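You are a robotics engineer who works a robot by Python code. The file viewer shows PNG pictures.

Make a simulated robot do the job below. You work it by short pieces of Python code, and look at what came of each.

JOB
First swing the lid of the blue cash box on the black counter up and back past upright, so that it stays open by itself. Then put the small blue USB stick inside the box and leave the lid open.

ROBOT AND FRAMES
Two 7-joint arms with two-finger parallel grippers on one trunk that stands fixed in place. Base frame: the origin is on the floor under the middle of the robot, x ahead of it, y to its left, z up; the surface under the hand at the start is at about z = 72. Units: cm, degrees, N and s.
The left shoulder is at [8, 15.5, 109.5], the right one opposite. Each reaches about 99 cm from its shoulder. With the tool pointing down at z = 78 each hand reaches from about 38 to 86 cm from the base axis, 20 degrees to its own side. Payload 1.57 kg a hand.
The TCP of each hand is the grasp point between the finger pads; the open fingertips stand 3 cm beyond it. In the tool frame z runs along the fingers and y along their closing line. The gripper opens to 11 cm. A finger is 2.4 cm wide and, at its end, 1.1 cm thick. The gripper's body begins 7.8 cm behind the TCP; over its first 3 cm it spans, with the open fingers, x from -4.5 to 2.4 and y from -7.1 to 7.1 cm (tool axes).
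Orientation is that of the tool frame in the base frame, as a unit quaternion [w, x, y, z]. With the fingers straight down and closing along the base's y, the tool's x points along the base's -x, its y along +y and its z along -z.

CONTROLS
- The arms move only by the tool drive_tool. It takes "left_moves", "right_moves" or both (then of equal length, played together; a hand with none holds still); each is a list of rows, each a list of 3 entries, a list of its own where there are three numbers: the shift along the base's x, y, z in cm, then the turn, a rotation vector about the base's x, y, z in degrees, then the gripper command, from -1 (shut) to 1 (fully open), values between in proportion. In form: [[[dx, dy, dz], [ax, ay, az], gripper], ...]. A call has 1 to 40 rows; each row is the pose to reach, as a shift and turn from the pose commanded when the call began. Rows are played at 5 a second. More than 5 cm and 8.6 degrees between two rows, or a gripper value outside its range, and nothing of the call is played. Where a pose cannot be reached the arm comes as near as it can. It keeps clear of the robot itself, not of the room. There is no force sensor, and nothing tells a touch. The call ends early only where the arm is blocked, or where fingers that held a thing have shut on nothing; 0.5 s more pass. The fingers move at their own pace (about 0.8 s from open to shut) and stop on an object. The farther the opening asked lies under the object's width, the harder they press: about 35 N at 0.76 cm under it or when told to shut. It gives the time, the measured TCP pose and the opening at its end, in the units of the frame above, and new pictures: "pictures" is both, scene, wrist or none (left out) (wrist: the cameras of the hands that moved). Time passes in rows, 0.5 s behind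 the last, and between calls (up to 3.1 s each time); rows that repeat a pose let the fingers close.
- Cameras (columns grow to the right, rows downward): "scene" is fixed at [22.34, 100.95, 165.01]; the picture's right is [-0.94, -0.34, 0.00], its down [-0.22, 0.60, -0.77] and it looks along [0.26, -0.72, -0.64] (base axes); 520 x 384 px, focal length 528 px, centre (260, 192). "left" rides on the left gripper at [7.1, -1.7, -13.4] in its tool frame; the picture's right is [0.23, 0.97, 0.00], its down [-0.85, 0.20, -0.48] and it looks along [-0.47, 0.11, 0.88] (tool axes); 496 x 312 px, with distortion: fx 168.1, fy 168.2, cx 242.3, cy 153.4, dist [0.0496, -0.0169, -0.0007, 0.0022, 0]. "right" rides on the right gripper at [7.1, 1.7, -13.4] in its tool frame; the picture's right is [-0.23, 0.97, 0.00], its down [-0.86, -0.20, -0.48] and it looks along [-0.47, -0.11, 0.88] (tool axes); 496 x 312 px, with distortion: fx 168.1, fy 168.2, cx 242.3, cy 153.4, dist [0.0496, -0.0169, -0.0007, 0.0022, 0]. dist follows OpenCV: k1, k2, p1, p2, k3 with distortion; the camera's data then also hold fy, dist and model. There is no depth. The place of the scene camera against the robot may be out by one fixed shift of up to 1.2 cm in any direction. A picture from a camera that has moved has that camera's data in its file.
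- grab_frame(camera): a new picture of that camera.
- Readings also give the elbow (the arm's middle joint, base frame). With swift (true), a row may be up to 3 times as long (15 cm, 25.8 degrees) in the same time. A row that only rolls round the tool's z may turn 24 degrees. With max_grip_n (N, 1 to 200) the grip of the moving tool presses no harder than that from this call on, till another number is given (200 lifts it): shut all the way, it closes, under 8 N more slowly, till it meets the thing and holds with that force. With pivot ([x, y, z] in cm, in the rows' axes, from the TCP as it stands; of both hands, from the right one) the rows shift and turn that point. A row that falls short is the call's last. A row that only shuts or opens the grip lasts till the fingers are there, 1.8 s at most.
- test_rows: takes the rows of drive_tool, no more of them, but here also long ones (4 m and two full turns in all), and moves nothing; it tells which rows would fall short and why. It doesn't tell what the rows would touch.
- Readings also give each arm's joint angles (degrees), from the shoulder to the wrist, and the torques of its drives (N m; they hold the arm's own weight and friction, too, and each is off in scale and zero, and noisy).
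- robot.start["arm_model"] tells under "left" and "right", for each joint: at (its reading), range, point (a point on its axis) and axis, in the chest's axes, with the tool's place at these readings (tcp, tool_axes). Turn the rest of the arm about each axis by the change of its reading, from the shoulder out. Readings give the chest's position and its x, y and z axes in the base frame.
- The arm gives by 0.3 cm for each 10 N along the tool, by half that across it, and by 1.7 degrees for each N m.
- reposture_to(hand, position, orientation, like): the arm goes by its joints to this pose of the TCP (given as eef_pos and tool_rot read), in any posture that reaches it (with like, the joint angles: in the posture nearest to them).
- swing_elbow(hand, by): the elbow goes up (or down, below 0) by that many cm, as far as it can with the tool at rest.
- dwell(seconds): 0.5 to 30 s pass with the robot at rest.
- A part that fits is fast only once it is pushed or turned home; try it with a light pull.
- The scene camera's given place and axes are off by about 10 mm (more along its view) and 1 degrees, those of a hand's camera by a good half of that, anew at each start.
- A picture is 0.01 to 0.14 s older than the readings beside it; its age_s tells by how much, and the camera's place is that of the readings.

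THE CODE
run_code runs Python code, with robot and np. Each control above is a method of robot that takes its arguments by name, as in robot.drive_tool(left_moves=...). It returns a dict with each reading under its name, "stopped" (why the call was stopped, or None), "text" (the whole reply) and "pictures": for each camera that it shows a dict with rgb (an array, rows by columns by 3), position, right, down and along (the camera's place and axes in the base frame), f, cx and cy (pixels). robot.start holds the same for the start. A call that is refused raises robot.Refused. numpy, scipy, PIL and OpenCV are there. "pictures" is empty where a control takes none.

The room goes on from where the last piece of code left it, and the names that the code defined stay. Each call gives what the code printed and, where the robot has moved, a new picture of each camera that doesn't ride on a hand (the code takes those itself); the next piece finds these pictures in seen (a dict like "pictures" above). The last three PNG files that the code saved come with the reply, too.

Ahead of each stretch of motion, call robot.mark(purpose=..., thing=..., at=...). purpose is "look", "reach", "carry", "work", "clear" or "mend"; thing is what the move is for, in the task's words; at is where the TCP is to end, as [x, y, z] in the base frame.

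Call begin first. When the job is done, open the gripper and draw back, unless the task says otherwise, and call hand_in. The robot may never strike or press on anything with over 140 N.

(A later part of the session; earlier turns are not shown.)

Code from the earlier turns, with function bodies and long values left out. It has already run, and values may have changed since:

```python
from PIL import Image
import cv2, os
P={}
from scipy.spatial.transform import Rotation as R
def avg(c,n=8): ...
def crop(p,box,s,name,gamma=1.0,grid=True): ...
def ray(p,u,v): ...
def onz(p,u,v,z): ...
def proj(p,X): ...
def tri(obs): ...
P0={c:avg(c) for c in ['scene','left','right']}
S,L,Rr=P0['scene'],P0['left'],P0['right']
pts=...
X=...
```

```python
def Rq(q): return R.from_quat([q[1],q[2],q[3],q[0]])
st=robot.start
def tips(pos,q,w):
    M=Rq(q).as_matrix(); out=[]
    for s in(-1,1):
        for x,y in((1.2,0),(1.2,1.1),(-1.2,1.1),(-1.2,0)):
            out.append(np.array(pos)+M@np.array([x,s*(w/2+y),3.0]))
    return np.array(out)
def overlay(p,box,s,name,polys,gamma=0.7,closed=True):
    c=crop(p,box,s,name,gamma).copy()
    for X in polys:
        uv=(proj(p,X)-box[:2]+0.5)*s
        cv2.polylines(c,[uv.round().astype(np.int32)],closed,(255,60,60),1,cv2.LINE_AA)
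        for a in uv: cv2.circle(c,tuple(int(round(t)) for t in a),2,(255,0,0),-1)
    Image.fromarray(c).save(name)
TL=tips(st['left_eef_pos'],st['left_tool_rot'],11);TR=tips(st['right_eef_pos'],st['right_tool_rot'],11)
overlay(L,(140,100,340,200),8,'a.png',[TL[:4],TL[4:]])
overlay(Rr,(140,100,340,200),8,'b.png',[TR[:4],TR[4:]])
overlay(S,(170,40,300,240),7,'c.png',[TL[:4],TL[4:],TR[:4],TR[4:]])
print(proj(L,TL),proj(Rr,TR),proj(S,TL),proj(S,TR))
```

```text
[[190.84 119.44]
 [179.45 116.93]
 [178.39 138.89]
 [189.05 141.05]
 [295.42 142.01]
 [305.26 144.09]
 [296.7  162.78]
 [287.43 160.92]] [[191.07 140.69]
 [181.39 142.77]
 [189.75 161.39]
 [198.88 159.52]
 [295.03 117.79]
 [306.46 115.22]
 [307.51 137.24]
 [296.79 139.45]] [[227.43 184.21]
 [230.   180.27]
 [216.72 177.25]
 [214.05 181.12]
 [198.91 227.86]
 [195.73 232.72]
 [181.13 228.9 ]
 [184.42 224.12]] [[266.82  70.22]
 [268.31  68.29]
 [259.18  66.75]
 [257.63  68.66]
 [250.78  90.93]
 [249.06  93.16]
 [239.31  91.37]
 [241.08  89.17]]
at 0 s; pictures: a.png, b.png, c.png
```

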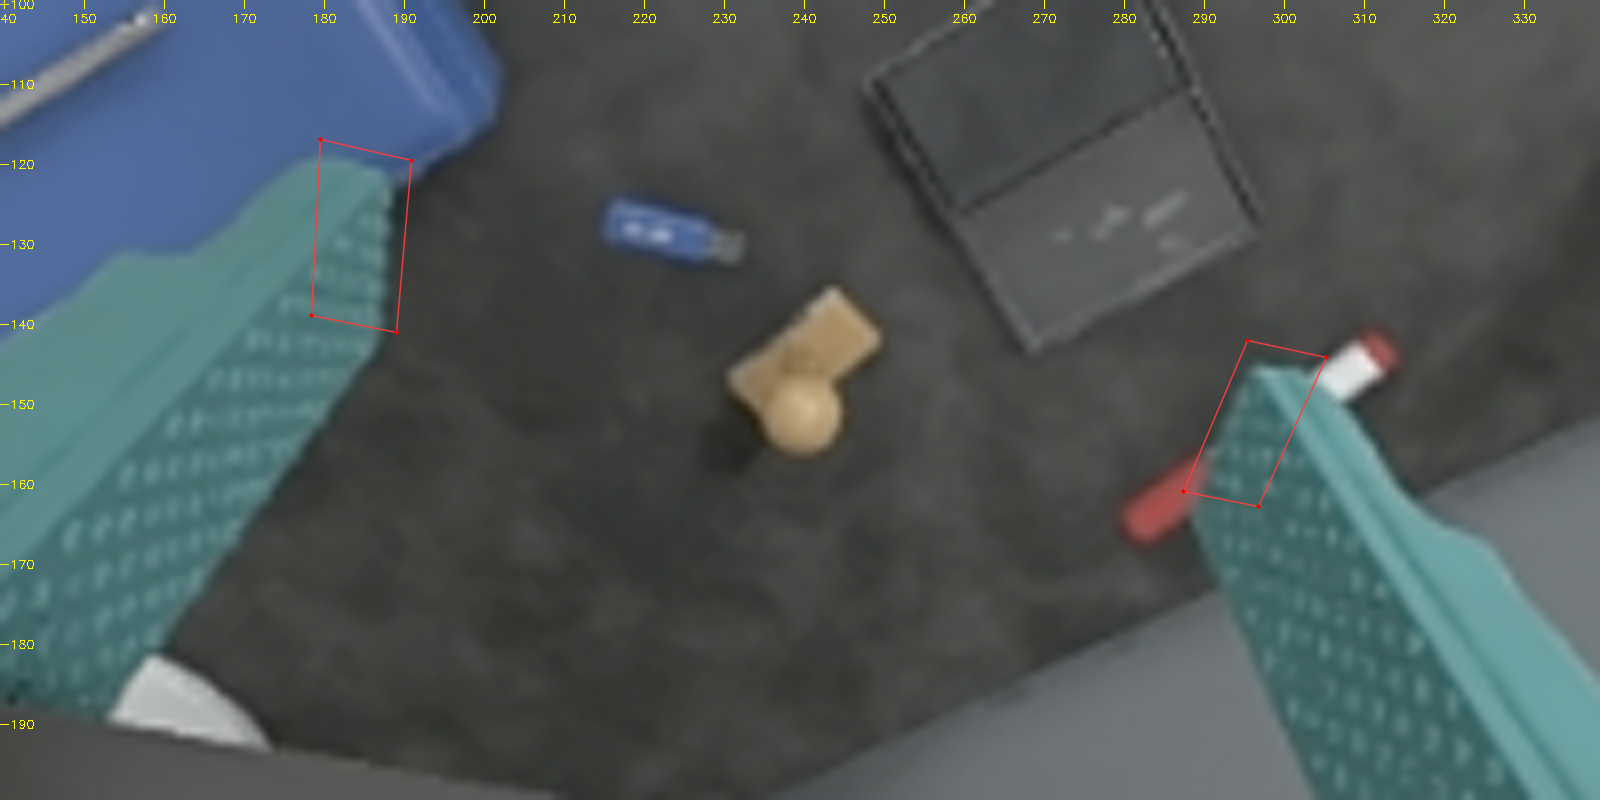

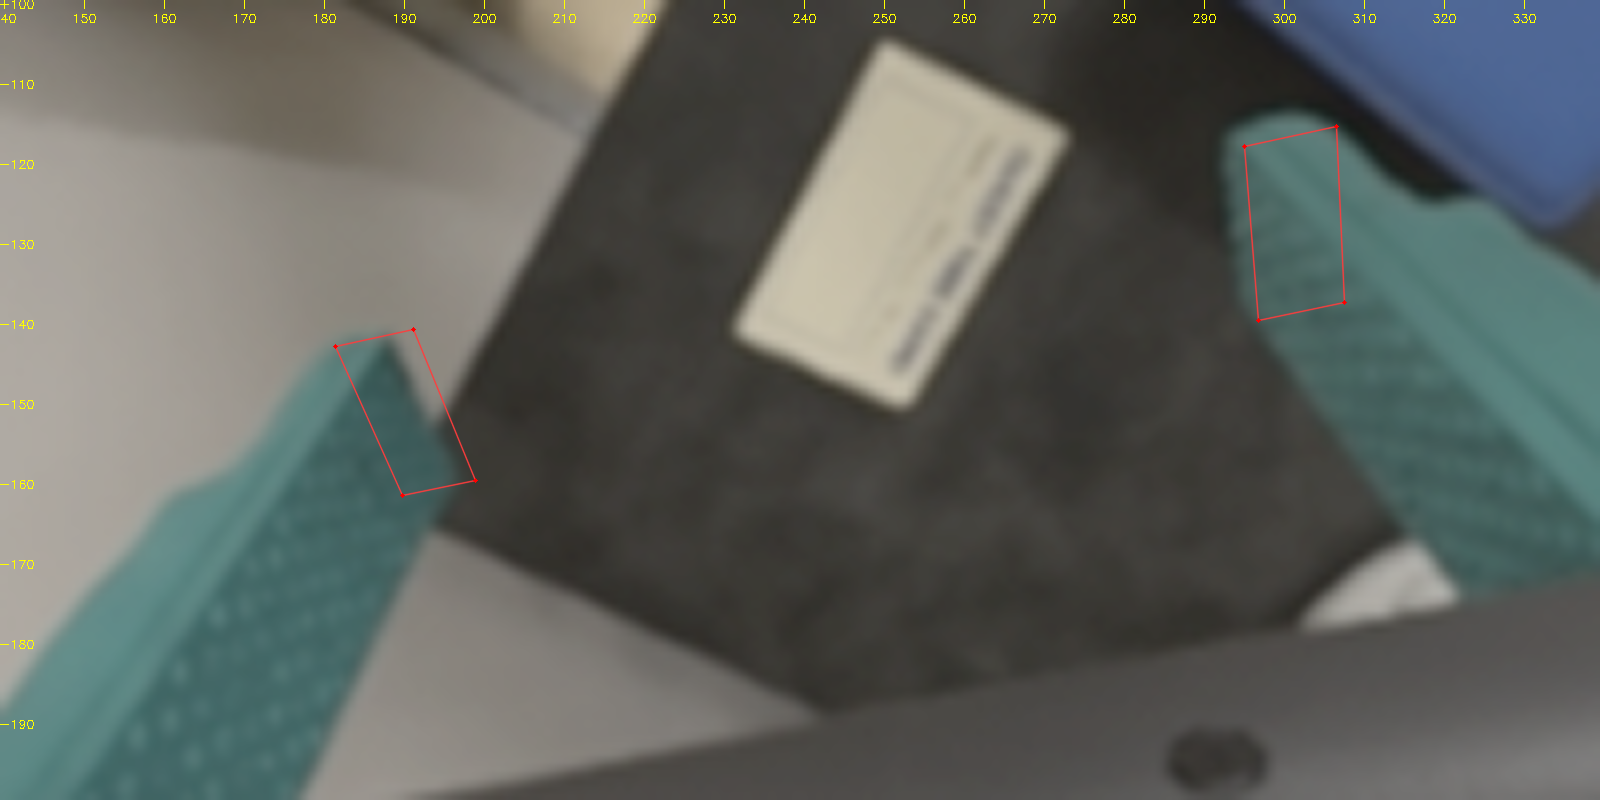

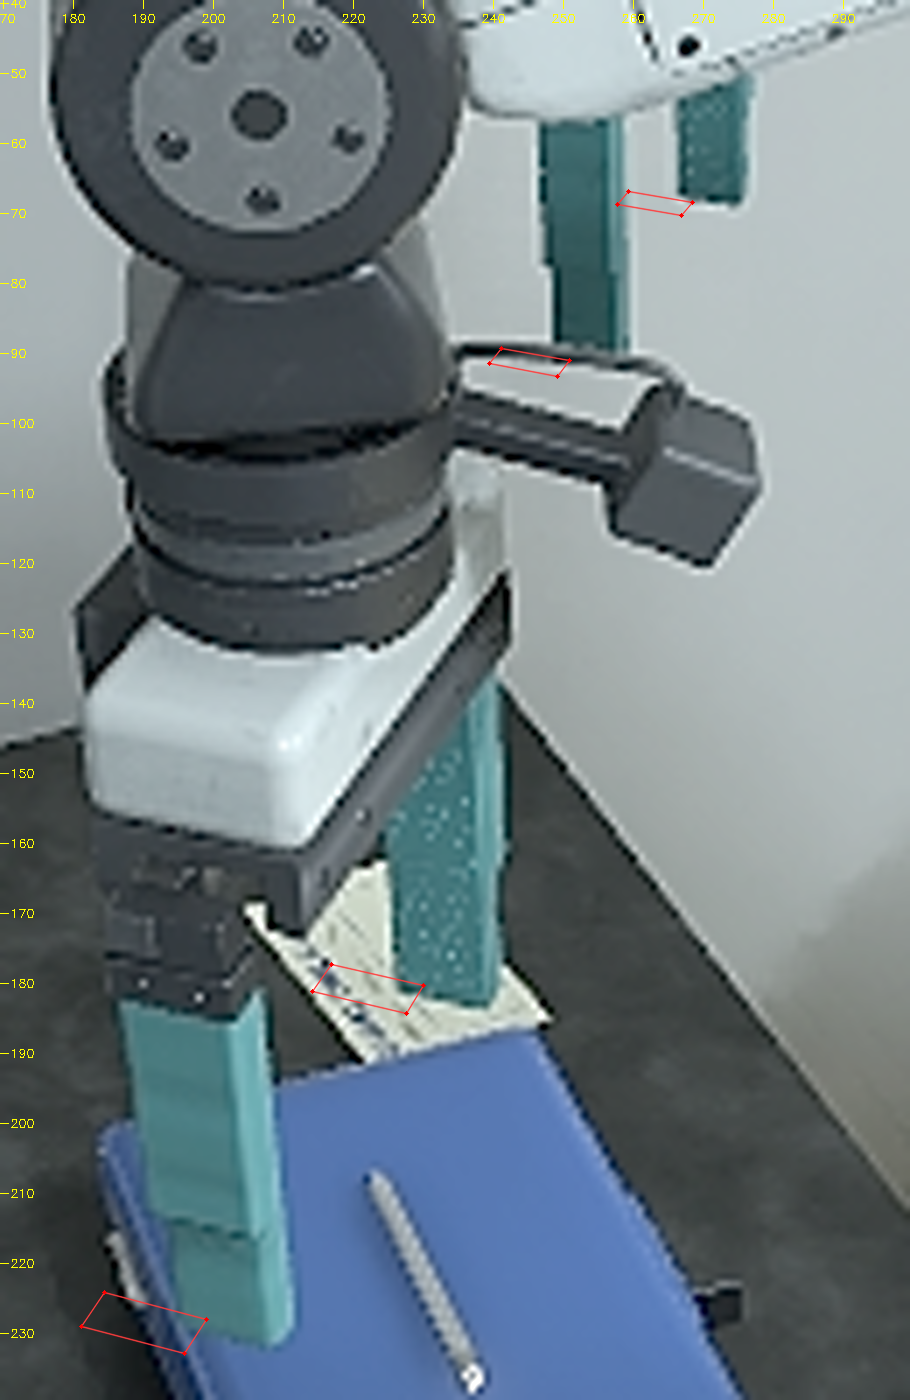

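```python
from scipy.optimize import least_squares
for c in P0: P0[c]['cam']=c
def corr(p,d):
    M=np.c_[p['right'],p['down'],p['along']]
    q=dict(p); q['position']=p['position']+M@d[:3]
    M2=M@R.from_rotvec(np.radians(d[3:6])).as_matrix()
    q['right'],q['down'],q['along']=M2.T
    return q
def tp(pos,q,v): return np.array(pos)+Rq(q).apply(v)
lp,lq,rp,rq=st['left_eef_pos'],st['left_tool_rot'],st['right_eef_pos'],st['right_tool_rot']
known=[(L,tp(lp,lq,[1.15,-5.5,2.9]),188.6,121.8),(L,tp(lp,lq,[-1.15,-5.5,2.9]),187,143),(L,tp(lp,lq,[1.15,5.5,2.9]),296,145),(L,tp(lp,lq,[-1.15,5.5,2.9]),288.3,164),
(Rr,tp(rp,rq,[1.15,-5.5,2.9]),188.2,141),(Rr,tp(rp,rq,[-1.15,-5.5,2.9]),196.6,159.7),(Rr,tp(rp,rq,[1.15,5.5,2.9]),292.3,116.2),(Rr,tp(rp,rq,[-1.15,5.5,2.9]),294.5,138),
(S,tp(lp,lq,[1.15,-5.5,2.9]),239,183.5),(S,tp(lp,lq,[-1.15,-5.5,2.9]),226,180.7),(S,tp(lp,lq,[1.15,6.5,2.9]),208.5,232),(S,tp(lp,lq,[-1.15,6.5,2.9]),195,228.7),
(S,tp(rp,rq,[1.15,-5.5,2.9]),275.3,69),(S,tp(rp,rq,[-1.15,-5.5,2.9]),266.3,67.5)]
obs={k:pts[k] for k in ['handle R','handle L','usb blue end','usb tip','usb joint','key end','lip R','lip L','top FR','top BL','top BR','top FL']}
obs.update({'t card1':[(S,248.3,185.3),(L,79.3,100.3),(Rr,250,104)],
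't card2':[(L,102.3,120.2),(Rr,273.6,116)],'t card3':[(L,81,141.7),(Rr,253,151),(S,204,169)],'t card4':[(L,58,124),(Rr,231,141)],
't corner':[(L,9,126),(Rr,191.5,164.5)],
'c1':[(S,323.3,273.7),(L,160.6,9.7)],'c2':[(S,319.8,288.7),(L,179.6,13.4)],'c3':[(S,293.8,286.8),(L,184.1,42)],'c4':[(S,290.3,304.3),(L,202.9,44)],
'knob':[(S,144.9,311.3),(L,239.8,151.3),(Rr,482.5,63.3)],
'stampc':[(S,161.5,331),(L,243.6,135.5),(Rr,466.5,46.8)],
'stampd':[(S,148.7,338),(L,249.7,142),(Rr,475.3,52.5)],
'pad1':[(S,203,342),(L,279,90)],
})
cams=['scene','left','right']
def bundle(verbose=True):
    global D,X
    keys=list(obs); x0=np.r_[np.zeros(18),72,np.concatenate([tri(obs[k])[0] for k in keys])]
    def f(x):
        d={c:x[6*i:6*i+6] for i,c in enumerate(cams)}; zt=x[18]
        r=[d['scene']/[1,1,1.3,.7,.7,.7],d['left']/[.35,.35,.45,.4,.4,.4],d['right']/[.35,.35,.45,.4,.4,.4],[(zt-72)/0.5]]
        cache={}
        def C(p):
            if id(p) not in cache: cache[id(p)]=corr(p,d[p['cam']])
            return cache[id(p)]
        for p,Y,u,v in known: r.append((proj(C(p),Y)[0]-[u,v])/0.8)
        for i,k in enumerate(keys):
            Y=x[19+3*i:22+3*i]
            sg=1.5 if k.startswith(('top','key','lip','handle')) else 0.5
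            for p,u,v in obs[k]: r.append((proj(C(p),Y)[0]-[u,v])/sg)
            if k.startswith('t '): r.append([(Y[2]-zt)/0.05])
            if k in('c1','c2','c3','c4'): r.append([(Y[2]-zt-0.2)/0.07])
        return np.concatenate(r)
    s=least_squares(f,x0,loss='soft_l1',f_scale=2)
    x=s.x; D={c:x[6*i:6*i+6] for i,c in enumerate(cams)}; X={k:x[19+3*i:22+3*i] for i,k in enumerate(keys)}
    cov=np.linalg.inv(s.jac.T@s.jac); sd=np.sqrt(np.diag(cov))
    print(D,'table',x[18].round(2),sd[18].round(2),'cost',s.cost)
    if verbose:
        for i,k in enumerate(keys): print(k,X[k],sd[19+3*i:22+3*i],[(proj(corr(p,D[p['cam']]),X[k])[0]-[u,v]).round(1).tolist() for p,u,v in obs[k]])
        print([(proj(corr(p,D[p['cam']]),Y)[0]-[u,v]).round(1).tolist() for p,Y,u,v in known])
def cc(p): return corr(p,D[p['cam']])
bundle()
```

```text
{'scene': array([-0.77, -0.78, -1.07, -0.55, -0.7 ,  0.38]), 'left': array([ 0.19, -0.22,  0.31,  0.03, -0.41, -0.37]), 'right': array([ 0.29,  0.14,  0.03,  0.12, -0.11,  0.6 ])} table 72.13 0.29 cost 95.12527336856601
handle R [65.69 15.87 80.2 ] [0.26 0.24 0.4 ] [[0.0, 0.5], [-0.5, 0.3], [0.1, -0.1]]
handle L [59.01 23.57 80.32] [0.23 0.22 0.35] [[-0.7, -0.0], [-0.2, 0.5], [-0.4, -0.9]]
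usb blue end [65.14 38.72 72.71] [0.2  0.15 0.3 ] [[0.0, -0.0], [0.1, -0.1], [0.0, 0.1]]
usb tip [65.09 44.42 72.61] [0.2  0.16 0.32] [[-0.1, -0.1], [0.0, -0.1], [-0.1, -0.1]]
usb joint [64.98 43.03 72.8 ] [0.2  0.16 0.31] [[0.4, -0.0], [0.3, -0.0], [0.1, 0.4]]
key end [53.53 12.23 75.26] [0.24 0.25 0.43] [[-0.5, 0.1], [-0.1, 0.2], [-0.3, -0.5]]
lip R [57.8  11.43 78.35] [0.26 0.25 0.51] [[0.0, -0.4], [0.1, 0.3]]
lip L [53.32 16.51 78.16] [0.24 0.25 0.49] [[0.0, -0.3], [0.1, 0.2]]
top FR [64.03  5.57 79.51] [0.27 0.29 0.45] [[-0.4, 0.1], [-0.2, -0.3], [0.0, -0.0]]
top BL [60.21 34.21 79.71] [0.24 0.24 0.35] [[1.0, -0.4], [1.2, -0.1], [0.1, 0.8]]
top BR [76.3  15.98 79.43] [0.37 0.31 0.49] [[0.0, 0.0], [0.0, 0.0]]
top FL [48.42 23.75 79.78] [0.34 0.75 1.17] [[-0.3, 0.0], [-0.0, -0.2]]
t card1 [66.8  -3.54 72.12] [0.2  0.19 0.3 ] [[0.4, -0.1], [-0.2, -0.1], [0.6, 0.4]]
t card2 [71.78  2.37 72.13] [0.22 0.17 0.3 ] [[0.1, -0.2], [-0.0, 0.1]]
t card3 [81.77 -5.99 72.13] [0.27 0.2  0.3 ] [[-0.1, -0.0], [-0.0, -0.0], [-0.1, 0.1]]
t card4 [ 76.62 -12.01  72.12] [0.26 0.23 0.3 ] [[-0.3, -0.1], [0.4, 0.1]]
t corner [ 81.5  -28.23  72.14] [0.33 0.35 0.3 ] [[0.6, 0.7], [-1.7, -0.6]]
c1 [38.66 20.96 72.33] [0.18 0.19 0.3 ] [[-0.2, 0.1], [-0.1, -0.2]]
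c2 [38.26 25.53 72.33] [0.18 0.17 0.3 ] [[-0.3, 0.2], [-0.2, -0.2]]
c3 [43.91 26.96 72.33] [0.17 0.16 0.3 ] [[-0.1, 0.1], [-0.1, -0.1]]
c4 [43.15 31.88 72.33] [0.18 0.15 0.3 ] [[-0.2, 0.0], [-0.1, -0.2]]
knob [69.17 48.09 78.39] [0.2  0.15 0.29] [[-0.1, -0.1], [0.1, -0.3], [0.0, 0.1]]
stampc [65.79 48.47 73.68] [0.21 0.16 0.32] [[0.1, 0.1], [-0.1, 0.6], [-0.0, -0.2]]
stampd [67.5  50.92 73.75] [0.22 0.17 0.33] [[-0.2, 0.1], [-0.5, 0.2], [-0.0, -0.4]]
pad1 [52.4  54.24 84.68] [0.2  0.15 0.27] [[1.1, 0.2], [-0.0, 19.0]]
[[0.5, -0.1], [0.4, -0.4], [-0.0, 0.1], [-0.3, -0.5], [0.2, 0.1], [-0.3, -0.5], [0.1, 0.7], [0.0, -0.2], [-0.4, 0.1], [-0.1, 0.0], [0.0, -0.4], [-0.3, -0.6], [0.1, -0.4], [0.3, -0.3]]
at 0 s; pictures: none, as the robot has not moved
```

```python
obs.pop('pad1'); bundle()
c4=np.array([X[k] for k in['top FR','top FL','top BL','top BR']])
C0=c4.mean(0); vv=(c4[1]-c4[0]+c4[2]-c4[3])/2; uu=(c4[3]-c4[0]+c4[2]-c4[1])/2
print(C0,np.linalg.norm(vv),np.linalg.norm(uu),np.degrees(np.arctan2(vv[1],vv[0]))-90,np.degrees(np.arctan2(uu[1],uu[0])))
yaw=41.0; C0=np.array([62.25,19.8,0])
def frame():
    global U,V,Z
    U=np.array([np.cos(np.radians(yaw)),np.sin(np.radians(yaw)),0]);V=np.array([-U[1],U[0],0]);Z=np.array([0,0,1.])
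frame()
def B(u,v,z): return C0+u*U+v*V+z*Z
def toB(Y): return np.array([(Y-C0)@U,(Y-C0)@V,Y[2]])
for k in X: print(k,toB(X[k]))
def rect(a,b,z): return np.array([B(-a,-b,z),B(-a,b,z),B(a,b,z),B(a,-b,z)])
polys=[rect(8.2,12.4,72.1),rect(8.2,12.4,77.3),rect(8.2,12.4,79.9)]
overlay(cc(S),(160,170,300,330),8,'a.png',polys)
overlay(cc(L),(80,40,240,160),8,'b.png',polys)
overlay(cc(Rr),(275,0,455,140),8,'c.png',polys)
```

```text
{'scene': array([-0.86, -0.79, -1.03, -0.55, -0.66,  0.39]), 'left': array([ 0.19, -0.22,  0.3 ,  0.06, -0.38, -0.43]), 'right': array([ 0.27,  0.14,  0.02,  0.12, -0.07,  0.6 ])} table 72.14 0.29 cost 20.46592125274706
handle R [65.68 15.88 80.22] [0.26 0.24 0.4 ] [[-0.0, 0.5], [-0.6, 0.3], [0.1, -0.1]]
handle L [59.01 23.58 80.35] [0.23 0.22 0.35] [[-0.7, -0.0], [-0.2, 0.5], [-0.4, -0.9]]
usb blue end [65.13 38.73 72.75] [0.2  0.15 0.3 ] [[0.1, -0.0], [0.1, 0.0], [0.0, 0.1]]
usb tip [65.07 44.43 72.66] [0.2  0.16 0.31] [[-0.1, -0.0], [0.0, 0.0], [-0.1, -0.1]]
usb joint [64.97 43.04 72.85] [0.2  0.16 0.31] [[0.4, 0.0], [0.3, 0.1], [0.1, 0.4]]
key end [53.53 12.24 75.28] [0.24 0.25 0.43] [[-0.5, 0.1], [-0.1, 0.2], [-0.3, -0.5]]
lip R [57.8  11.44 78.38] [0.26 0.25 0.51] [[0.0, -0.4], [0.1, 0.3]]
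lip L [53.32 16.51 78.18] [0.24 0.25 0.49] [[0.0, -0.3], [0.1, 0.2]]
top FR [64.02  5.58 79.53] [0.27 0.29 0.45] [[-0.5, 0.1], [-0.2, -0.3], [0.0, -0.0]]
top BL [60.2  34.22 79.74] [0.24 0.24 0.35] [[1.1, -0.4], [1.2, -0.0], [0.1, 0.8]]
top BR [76.28 15.99 79.46] [0.37 0.31 0.49] [[-0.0, -0.0], [-0.0, -0.0]]
top FL [48.43 23.73 79.78] [0.34 0.75 1.17] [[-0.2, 0.0], [-0.0, -0.2]]
t card1 [66.8  -3.52 72.13] [0.2  0.19 0.29] [[0.3, -0.1], [-0.2, -0.1], [0.6, 0.4]]
t card2 [71.78  2.39 72.15] [0.22 0.17 0.29] [[0.1, -0.2], [-0.0, 0.1]]
t card3 [81.76 -5.97 72.15] [0.27 0.2  0.3 ] [[-0.1, -0.1], [-0.0, -0.1], [-0.2, 0.1]]
t card4 [ 76.64 -11.98  72.14] [0.26 0.23 0.3 ] [[-0.3, -0.2], [0.4, 0.1]]
t corner [ 81.53 -28.18  72.16] [0.32 0.35 0.3 ] [[0.6, 0.7], [-1.6, -0.6]]
c1 [38.66 20.94 72.34] [0.18 0.18 0.3 ] [[-0.2, 0.1], [-0.1, -0.1]]
c2 [38.26 25.51 72.34] [0.18 0.17 0.3 ] [[-0.2, 0.1], [-0.1, -0.2]]
c3 [43.9  26.95 72.35] [0.17 0.16 0.3 ] [[-0.1, 0.1], [-0.1, -0.0]]
c4 [43.15 31.87 72.34] [0.18 0.15 0.3 ] [[-0.1, 0.0], [-0.0, -0.1]]
knob [69.15 48.1  78.43] [0.2  0.15 0.29] [[-0.0, -0.0], [0.0, -0.2], [0.0, 0.1]]
stampc [65.78 48.47 73.73] [0.21 0.16 0.32] [[0.2, 0.1], [-0.2, 0.8], [-0.0, -0.2]]
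stampd [67.48 50.92 73.8 ] [0.22 0.17 0.33] [[-0.2, 0.1], [-0.5, 0.4], [-0.0, -0.4]]
[[0.5, -0.1], [0.4, -0.3], [-0.1, 0.3], [-0.3, -0.3], [0.2, 0.1], [-0.3, -0.5], [0.1, 0.7], [0.0, -0.2], [-0.3, 0.2], [0.0, 0.1], [0.2, -0.3], [-0.1, -0.5], [0.0, -0.4], [0.3, -0.4]]
[62.23 19.88 79.63] 24.125818292687185 15.921903024632003 41.05221798176933 41.005194533255214
handle R [ 0.02 -5.21 80.22]
handle L [ 0.03  4.98 80.35]
usb blue end [14.59 12.4  72.75]
usb tip [18.29 16.73 72.66]
usb joint [17.3  15.75 72.85]
key end [-11.54   0.01  75.28]
lip R [-8.84 -3.39 78.38]
lip L [-8.89  3.38 78.18]
top FR [ -7.99 -11.9   79.53]
top BL [ 7.91 12.23 79.74]
top BR [  8.09 -12.08  79.46]
top FL [-7.85 12.04 79.78]
t card1 [-11.87 -20.58  72.13]
t card2 [ -4.22 -19.39  72.15]
t card3 [ -2.18 -32.25  72.15]
t card4 [ -9.99 -33.42  72.14]
t corner [-16.93 -48.86  72.16]
c1 [-17.05  16.34  72.34]
c2 [-14.36  20.05  72.34]
c3 [-9.15 17.43 72.35]
c4 [-6.5  21.64 72.34]
knob [23.77 16.83 78.43]
stampc [21.47 19.32 73.73]
stampd [24.37 20.06 73.8 ]
at 0 s; pictures: a.png, b.png, c.png
```

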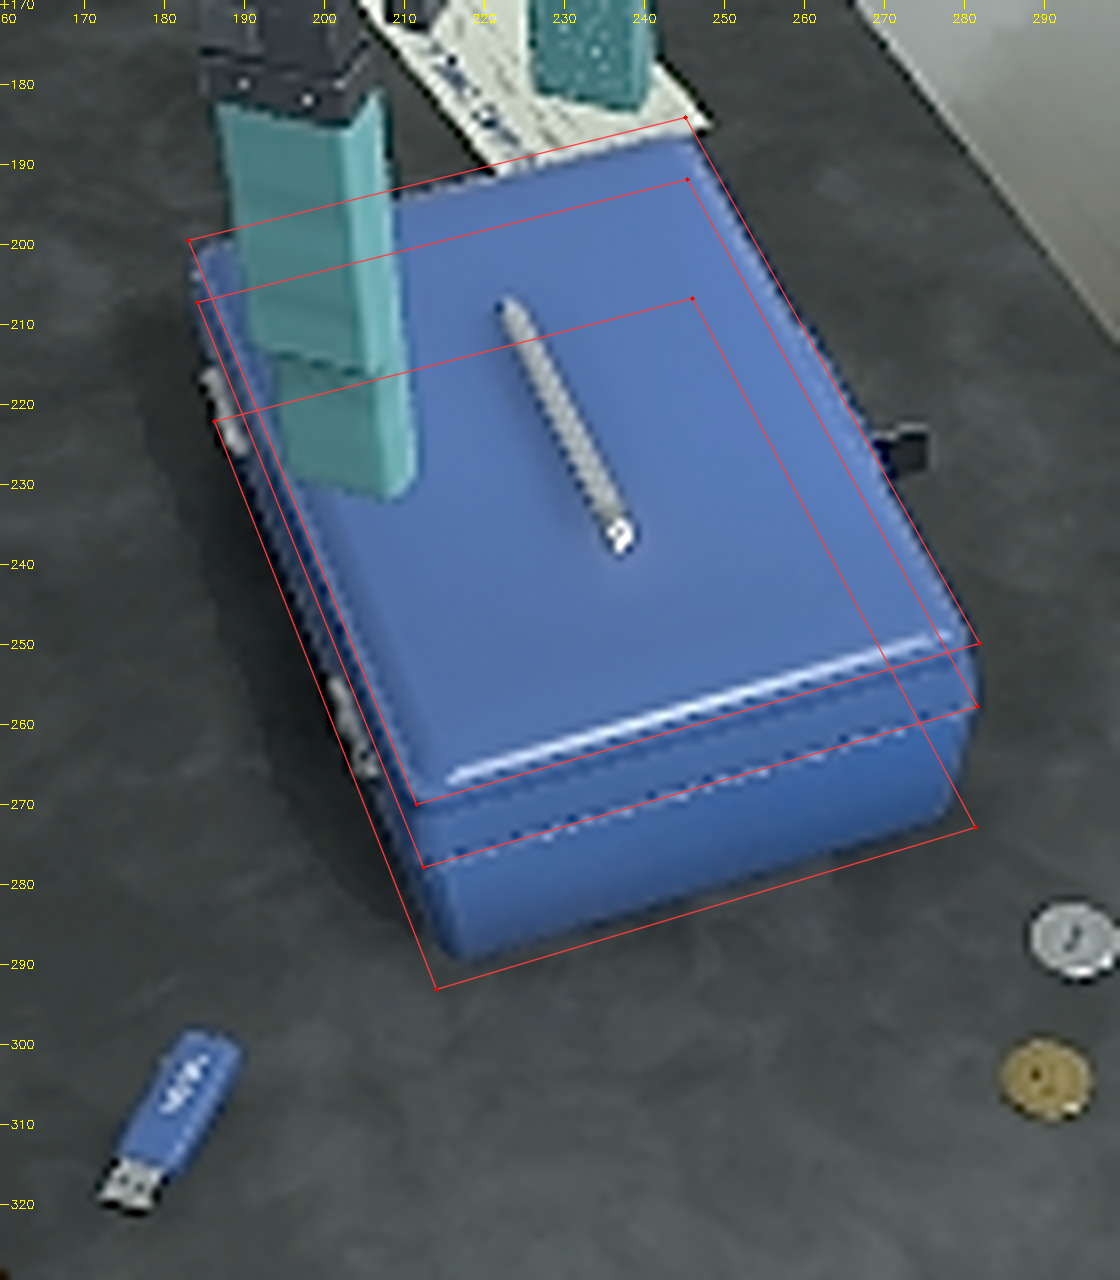

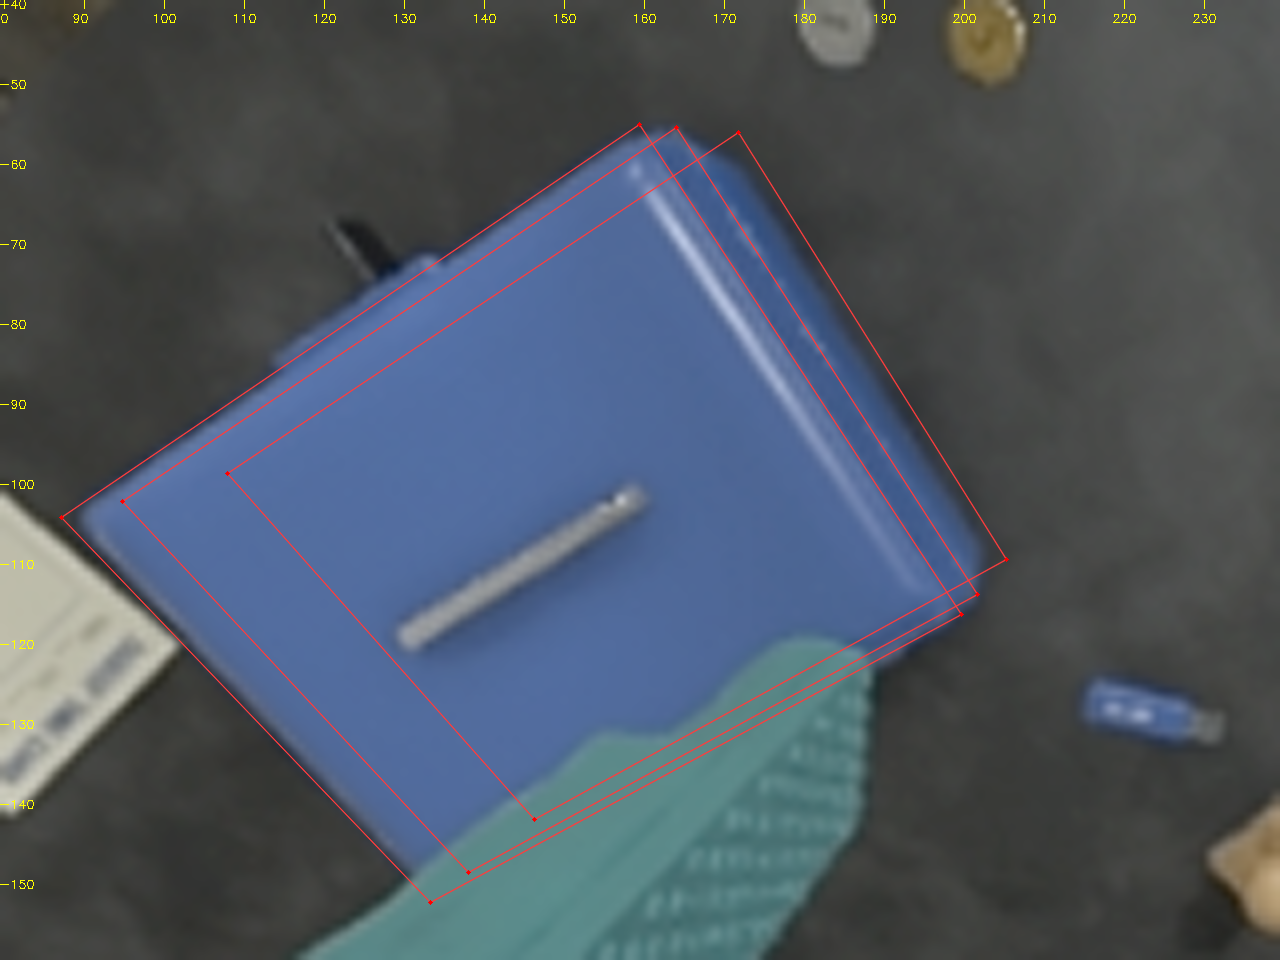

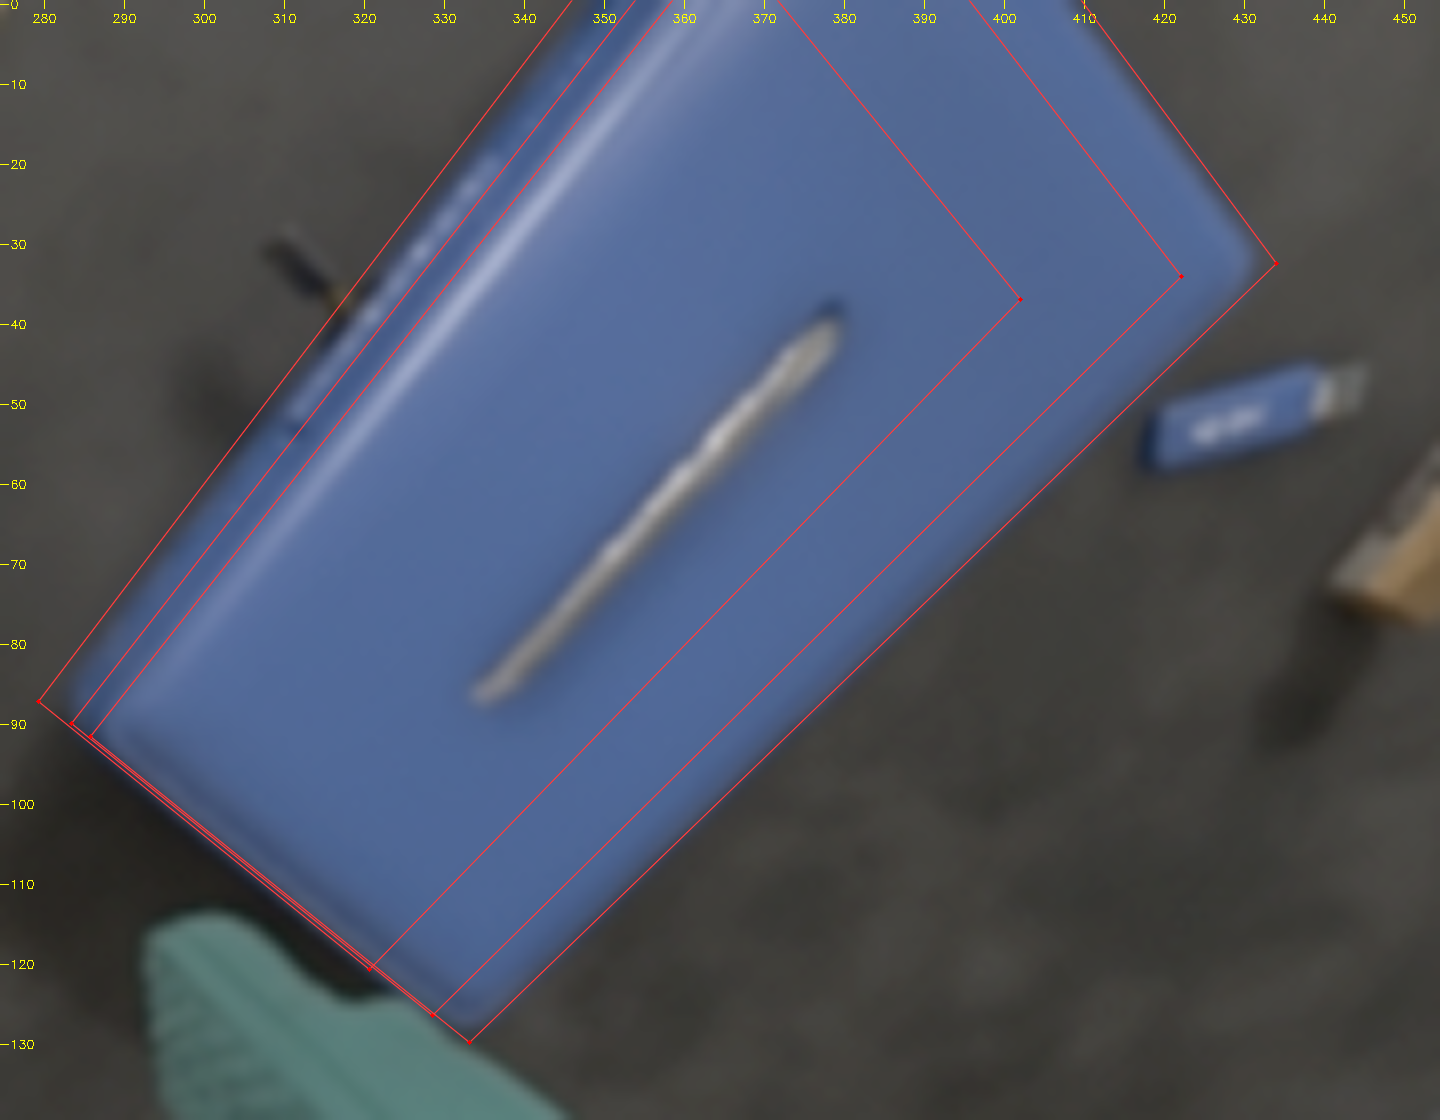

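```python
from scipy.spatial.transform import Slerp
from scipy.interpolate import PchipInterpolator, CubicSpline
for uv in [(185.5,216),(189.5,225.5),(201.5,255),(205.5,266)]: print('hinge',toB(onz(cc(S),*uv,77.3)))
cmd={'left':[np.array(lp),Rq(lq),11.0],'right':[np.array(rp),Rq(rq),11.0]}
DOWN=Rq([0,0,1,0])
def down(y): return R.from_euler('z',y,degrees=True)*DOWN
def pitched(a):
    a=np.radians(a); z=U*np.cos(a)-Z*np.sin(a); return R.from_matrix(np.c_[V,np.cross(z,V),z])
def torows(h,poses):
    p0,r0,_=cmd[h]
    return [[(p-p0).round(3).tolist(),(r*r0.inv()).as_rotvec(degrees=True).round(3).tolist(),float(np.clip(w/5.5-1,-1,1))] for p,r,w in poses]
def timed(fn,vmax=4.0,wmax=7.5,ramp=2.5):
    ts=np.linspace(0,1,400); ps=[fn(t) for t in ts]
    c=np.r_[0,np.cumsum([max(np.linalg.norm(b[0]-a[0])/vmax,np.degrees((b[1]*a[1].inv()).magnitude())/wmax,1e-9) for a,b in zip(ps,ps[1:])])]
    n=max(2,int(np.ceil(c[-1]+ramp)))
    k=np.arange(n)+0.5; v=np.minimum(1,np.minimum(k,n-k)/ramp); s=np.cumsum(v)/v.sum()*c[-1]
    return [fn(t) for t in np.interp(s,c,ts)]
def path(h,wps,**kw):
    w=[tuple(cmd[h])]+[(np.array(p,float),r,g) for p,r,g in wps]
    d=np.r_[0,np.cumsum([max(np.linalg.norm(b[0]-a[0])/4,np.degrees((b[1]*a[1].inv()).magnitude())/7.5,1e-3) for a,b in zip(w,w[1:])])]; d/=d[-1]
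    fp=PchipInterpolator(d,np.array([a[0] for a in w])); fr=Slerp(d,R.concatenate([a[1] for a in w]))
    return timed(lambda t:(fp(t),fr(min(t,1)),float(np.interp(t,d,[a[2] for a in w]))),**kw)
def test(h,poses): print(robot.test_rows(**{h+'_moves':torows(h,poses)})['text'])
def go(h,poses,**kw):
    global last
    last=r=robot.drive_tool(**{h+'_moves':torows(h,poses)},**kw)
    cmd[h]=list(poses[-1])
    print(len(poses),'rows; stopped:',r['stopped'],'| t',r['clock'],'pos',r[h+'_eef_pos'],'err',np.array(r[h+'_eef_pos'])-cmd[h][0],'rot err',(Rq(r[h+'_tool_rot'])*cmd[h][1].inv()).as_rotvec(degrees=True),'w',r[h+'_grip_width'],'\n q',r[h+'_joint angles'],'tau',r[h+'_joint torques'],'elbow',r[h+'_elbow'])
    return r
def snap(c,n=4):
    p=avg(c,n); p['cam']=c; return p
stick=(X['usb blue end']+X['usb joint'])/2
pl=path('left',[([stick[0]-0.8,stick[1]+0.2,90],down(80),5),([stick[0],stick[1],81],down(90.7),4.5)])
print(len(pl)); test('left',pl)
# lower fingertip (inner edge) -> TCP
def hook(u,v,z,a,w):
    r=pitched(a); return (B(u,v,z)-r.apply([0,-w/2,3.0]),r,w)
seq=[hook(-13,2.4,84,35,4),hook(-11,2.4,77,25,4),hook(-8.4,2.4,76.8,25,4),hook(-5,2.4,85,35,4),hook(1.5,2.4,90,60,4),hook(8,2.4,92,80,4),hook(13,2.4,91,90,4)]
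test('right',seq)
```

```text
hinge [ 8.69 -9.12 77.3 ]
hinge [ 8.63 -5.47 77.3 ]
hinge [ 8.56  4.97 77.3 ]
hinge [ 8.63  8.52 77.3 ]
16
every row is in reach
right hand would fall short: row 7 (row 7: the arm is stretched; short by 3.3 cm and 6.0 degrees; no clear posture reaches the last pose from here; it does with the tool turned by [20.0, -23.0, 0.0] degrees about the base axes)
at 0 s; pictures: scene
```

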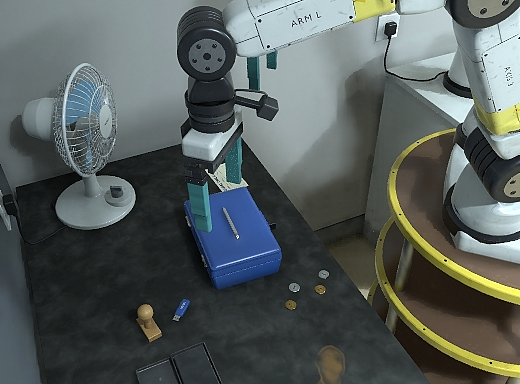

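```python
H=np.array([8.6,77.3])
def lidpt(th,s,t):
    th=np.radians(th); return H+s*np.array([-np.cos(th),np.sin(th)])+t*np.array([np.sin(th),np.cos(th)])
def cage(th,a,w,v=2.4,dep=1.8):
    u,z=lidpt(th,16.6,1.3); r=pitched(a); return (B(u,v,z)-r.apply([0,0,3-dep]),r,w)
for a in (55,62,70):
    print(a); test('right',seq[:4]+[cage(60,48,4),cage(90,a,4),cage(105,a,4),cage(115,a,4),cage(125,a,4)])
robot.mark(purpose='reach',thing='small blue USB stick',at=[float(stick[0]),float(stick[1]),75.4])
go('left',pl);
L1=snap('left'); S1=snap('scene'); lp1,lq1,lw1=last['left_eef_pos'],last['left_tool_rot'],last['left_grip_width']
crop(L1,(0,0,496,312),3,'a.png',0.8)
T=tips(lp1,lq1,lw1)
overlay(cc(L1),(160,60,340,200),8,'b.png',[T[:4],T[4:],np.array([X['usb blue end'],X['usb joint'],X['usb tip']])])
```

```text
55
every row is in reach
62
every row is in reach
70
right hand would fall short: row 9 (row 9: the arm is stretched; short by 0.5 cm and 0.0 degrees; no clear posture reaches the last pose from here; it does with the tool turned by [10.0, -11.0, 0.0] degrees about the base axes)
16 rows; stopped: None | t 4.3 pos [64.97, 40.72, 81.24] err [-0.08 -0.16  0.24] rot err [ 0.08 -0.08 -0.38] w 4.5 
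 q [14.7, 53.7, -15.9, 79.4, 6.2, 44.1, 62.3] tau [-2.42, -24.36, -0.37, -6.72, 0.1, -0.07, 0.08] elbow [40.55, 28.35, 127.97]
at 4 s; pictures: scene, a.png, b.png
```

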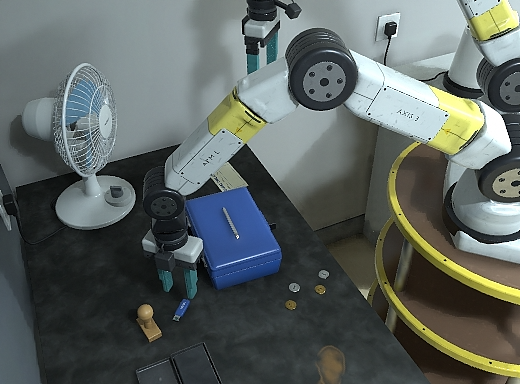

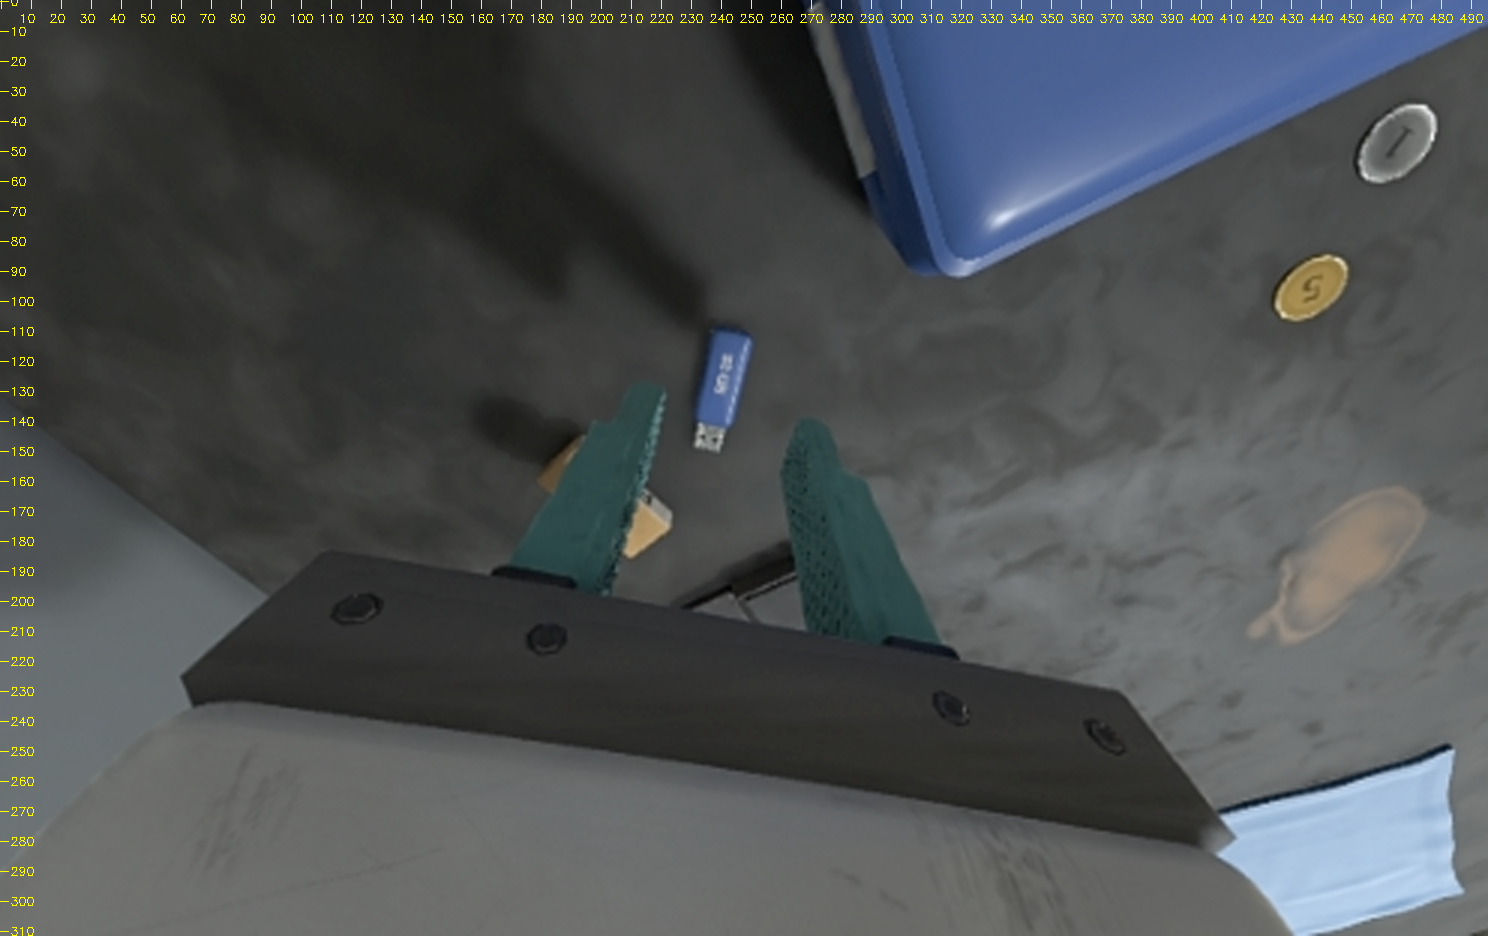

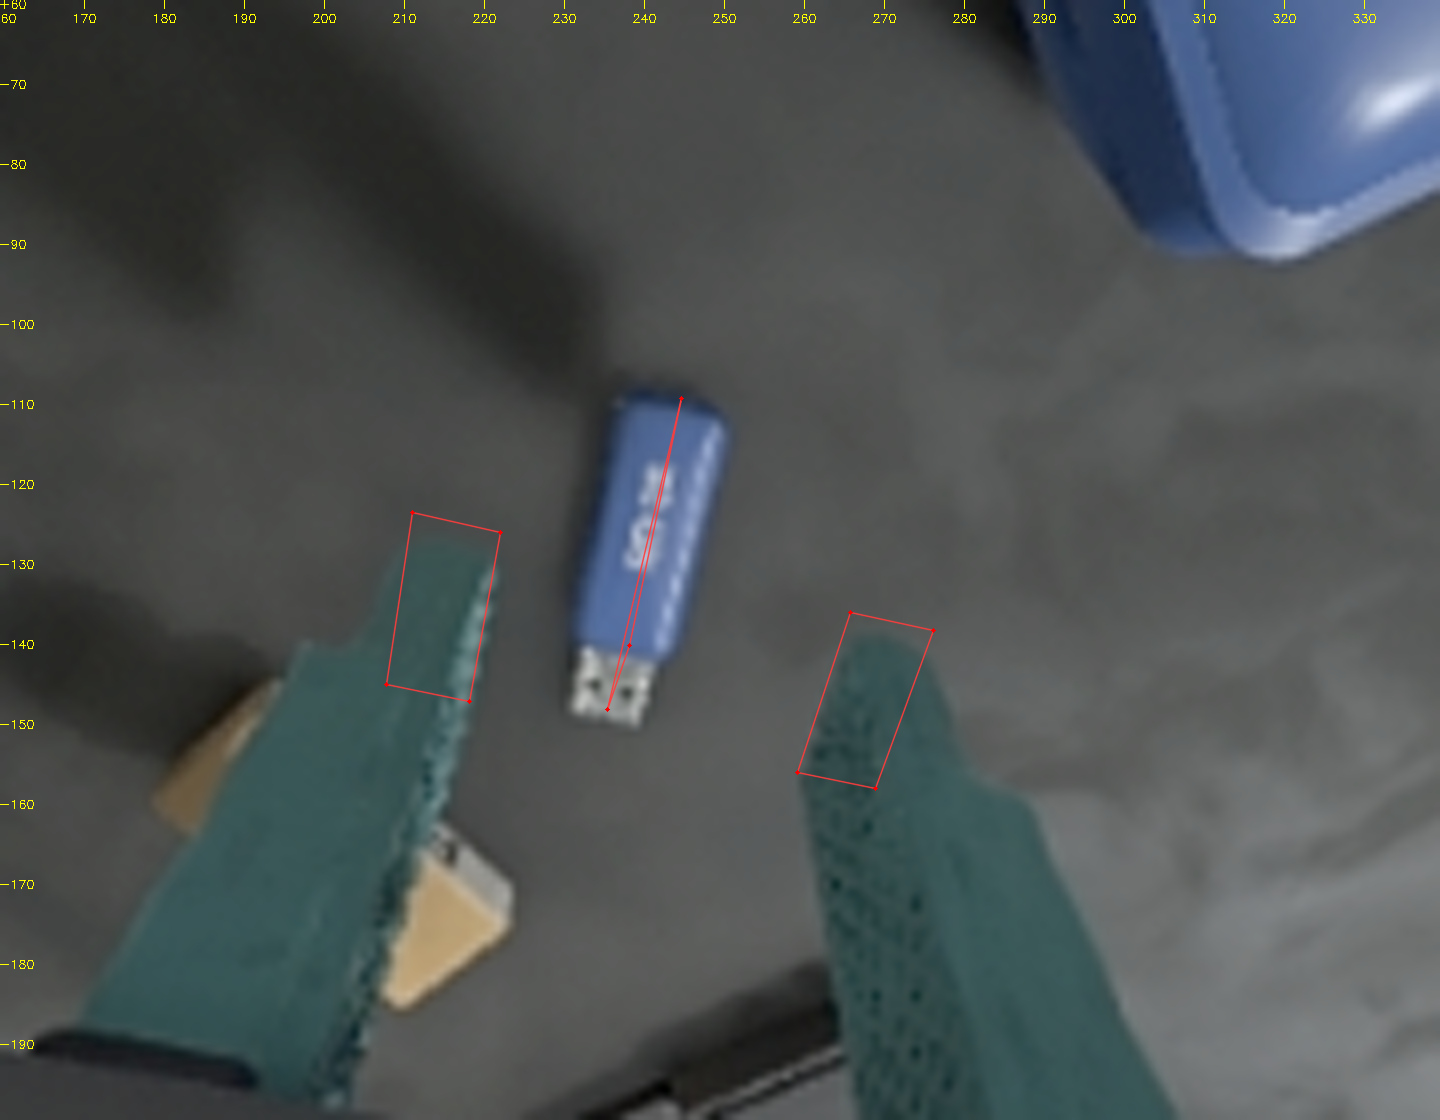

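```python
obs['c3'].append((L1,465.0,47.4));obs['c4'].append((L1,436.4,95.4))
obs['stampc'].append((L1,223.4,175.7));obs['stampd'].append((L1,209.5,185.9))
obs['usb tip'].append((L1,235.2,149.3));obs['usb joint'].append((L1,237,141.2));obs['usb blue end'].append((L1,243.7,110))
known+=[(L1,tp(lp1,lq1,[1.15,-2.25,2.9]),221.6,128.3),(L1,tp(lp1,lq1,[1.15,2.25,2.9]),265.8,138.3),(L1,tp(lp1,lq1,[-1.15,2.25,2.9]),259.5,157)]
bundle()
T=tips(lp1,lq1,lw1)
overlay(cc(S1),(130,250,220,345),10,'a.png',[T[:4],T[4:]])
overlay(cc(S1),(230,40,300,110),10,'b.png',[TR[:4],TR[4:]])
overlay(cc(L1),(250,0,496,120),6,'c.png',[rect(8.2,12.4,72.1),rect(8.2,12.4,77.3),rect(8.2,12.4,79.9),np.array([B(8.6,5,77.3),B(8.6,9,77.3)])])
```

```text
{'scene': array([-0.66, -0.91, -1.15, -0.64, -0.78,  0.53]), 'left': array([ 0.14, -0.34,  0.27, -0.15, -0.24, -0.41]), 'right': array([0.22, 0.12, 0.02, 0.04, 0.08, 0.67])} table 72.01 0.13 cost 25.087947705993358
handle R [65.75 15.98 80.19] [0.23 0.23 0.37] [[-0.0, 0.6], [-0.6, 0.3], [0.1, -0.1]]
handle L [59.06 23.69 80.33] [0.2  0.2  0.31] [[-0.7, -0.0], [-0.2, 0.6], [-0.4, -0.9]]
usb blue end [65.21 38.83 72.77] [0.06 0.06 0.17] [[0.2, -0.1], [0.0, 0.1], [-0.2, 0.2], [0.0, 0.2]]
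usb tip [65.09 44.56 72.72] [0.07 0.08 0.16] [[0.2, -0.1], [0.1, -0.0], [-0.0, -0.3], [-0.3, -0.0]]
usb joint [65.07 43.18 72.89] [0.06 0.08 0.16] [[0.4, 0.0], [0.3, 0.2], [-0.0, 0.5], [0.1, 0.1]]
key end [53.6  12.34 75.21] [0.21 0.23 0.39] [[-0.5, 0.1], [-0.1, 0.2], [-0.2, -0.4]]
lip R [57.87 11.54 78.3 ] [0.24 0.24 0.5 ] [[0.0, -0.4], [0.2, 0.3]]
lip L [53.37 16.62 78.13] [0.22 0.23 0.47] [[0.0, -0.3], [0.1, 0.2]]
top FR [64.1   5.67 79.45] [0.25 0.27 0.42] [[-0.5, 0.2], [-0.3, -0.3], [0.0, -0.0]]
top BL [60.24 34.34 79.77] [0.2  0.22 0.29] [[1.1, -0.4], [1.2, 0.0], [0.1, 0.8]]
top BR [76.37 16.08 79.46] [0.33 0.29 0.46] [[-0.0, -0.0], [-0.0, -0.0]]
top FL [48.48 23.82 79.71] [0.33 0.75 1.15] [[-0.2, 0.0], [-0.0, -0.2]]
t card1 [66.91 -3.44 72.  ] [0.14 0.13 0.14] [[0.3, -0.0], [-0.3, -0.2], [0.6, 0.4]]
t card2 [71.91  2.48 72.01] [0.16 0.12 0.14] [[0.1, -0.2], [-0.1, 0.2]]
t card3 [81.91 -5.91 72.01] [0.17 0.14 0.14] [[-0.2, -0.1], [-0.1, -0.1], [-0.3, 0.2]]
t card4 [ 76.77 -11.9   72.  ] [0.2  0.16 0.14] [[-0.4, -0.2], [0.5, 0.1]]
t corner [ 81.67 -28.07  72.02] [0.27 0.24 0.14] [[0.6, 0.7], [-1.4, -0.6]]
c1 [38.74 21.03 72.21] [0.12 0.14 0.15] [[-0.2, 0.1], [-0.1, -0.1]]
c2 [38.33 25.59 72.21] [0.12 0.14 0.15] [[-0.3, 0.1], [-0.1, -0.2]]
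c3 [43.99 27.05 72.21] [0.11 0.09 0.13] [[-0.1, 0.2], [-0.0, 0.0], [0.1, -0.0]]
c4 [43.24 31.95 72.21] [0.11 0.08 0.13] [[-0.1, 0.1], [-0.0, -0.0], [0.0, 0.0]]
knob [69.21 48.23 78.51] [0.09 0.09 0.16] [[-0.0, -0.0], [0.1, -0.1], [0.0, 0.0]]
stampc [65.86 48.65 73.84] [0.07 0.09 0.16] [[0.1, 0.1], [-0.0, 0.9], [0.2, -0.1], [0.1, -0.3]]
stampd [67.56 51.08 73.88] [0.07 0.1  0.16] [[-0.2, 0.1], [-0.4, 0.5], [-0.0, -0.4], [0.1, -0.0]]
[[0.6, 0.6], [0.5, 0.2], [-0.2, 0.8], [-0.5, 0.0], [0.2, 0.1], [-0.3, -0.5], [0.1, 0.7], [0.0, -0.2], [-0.3, 0.1], [-0.0, 0.1], [0.2, -0.3], [-0.1, -0.5], [0.1, -0.8], [0.3, -0.7], [0.3, -0.9], [-0.2, -1.0], [-0.3, -0.5]]
code4:13: RuntimeWarning: invalid value encountered in cast
  cv2.polylines(c,[uv.round().astype(np.int32)],closed,(255,60,60),1,cv2.LINE_AA)
Traceback (most recent call last):
  File "code9", line 9, in <module>
    overlay(cc(L1),(250,0,496,120),6,'c.png',[rect(8.2,12.4,72.1),rect(8.2,12.4,77.3),rect(8.2,12.4,79.9),np.array([B(8.6,5,77.3),B(8.6,9,77.3)])])
    ~~~~~~~^^^^^^^^^^^^^^^^^^^^^^^^^^^^^^^^^^^^^^^^^^^^^^^^^^^^^^^^^^^^^^^^^^^^^^^^^^^^^^^^^^^^^^^^^^^^^^^^^^^^^^^^^^^^^^^^^^^^^^^^^^^^^^^^^^^^^^^^
  File "code4", line 14, in overlay
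    for a in uv: cv2.circle(c,tuple(int(round(t)) for t in a),2,(255,0,0),-1)
                 ~~~~~~~~~~^^^^^^^^^^^^^^^^^^^^^^^^^^^^^^^^^^^^^^^^^^^^^^^^^^
cv2.error: OpenCV(4.12.0) :-1: error: (-5:Bad argument) in function 'circle'
> Overload resolution failed:
>  - Can't parse 'center'. Sequence item with index 1 has a wrong type
>  - Can't parse 'center'. Sequence item with index 1 has a wrong type
at 4 s; pictures: a.png, b.png, c.png
```

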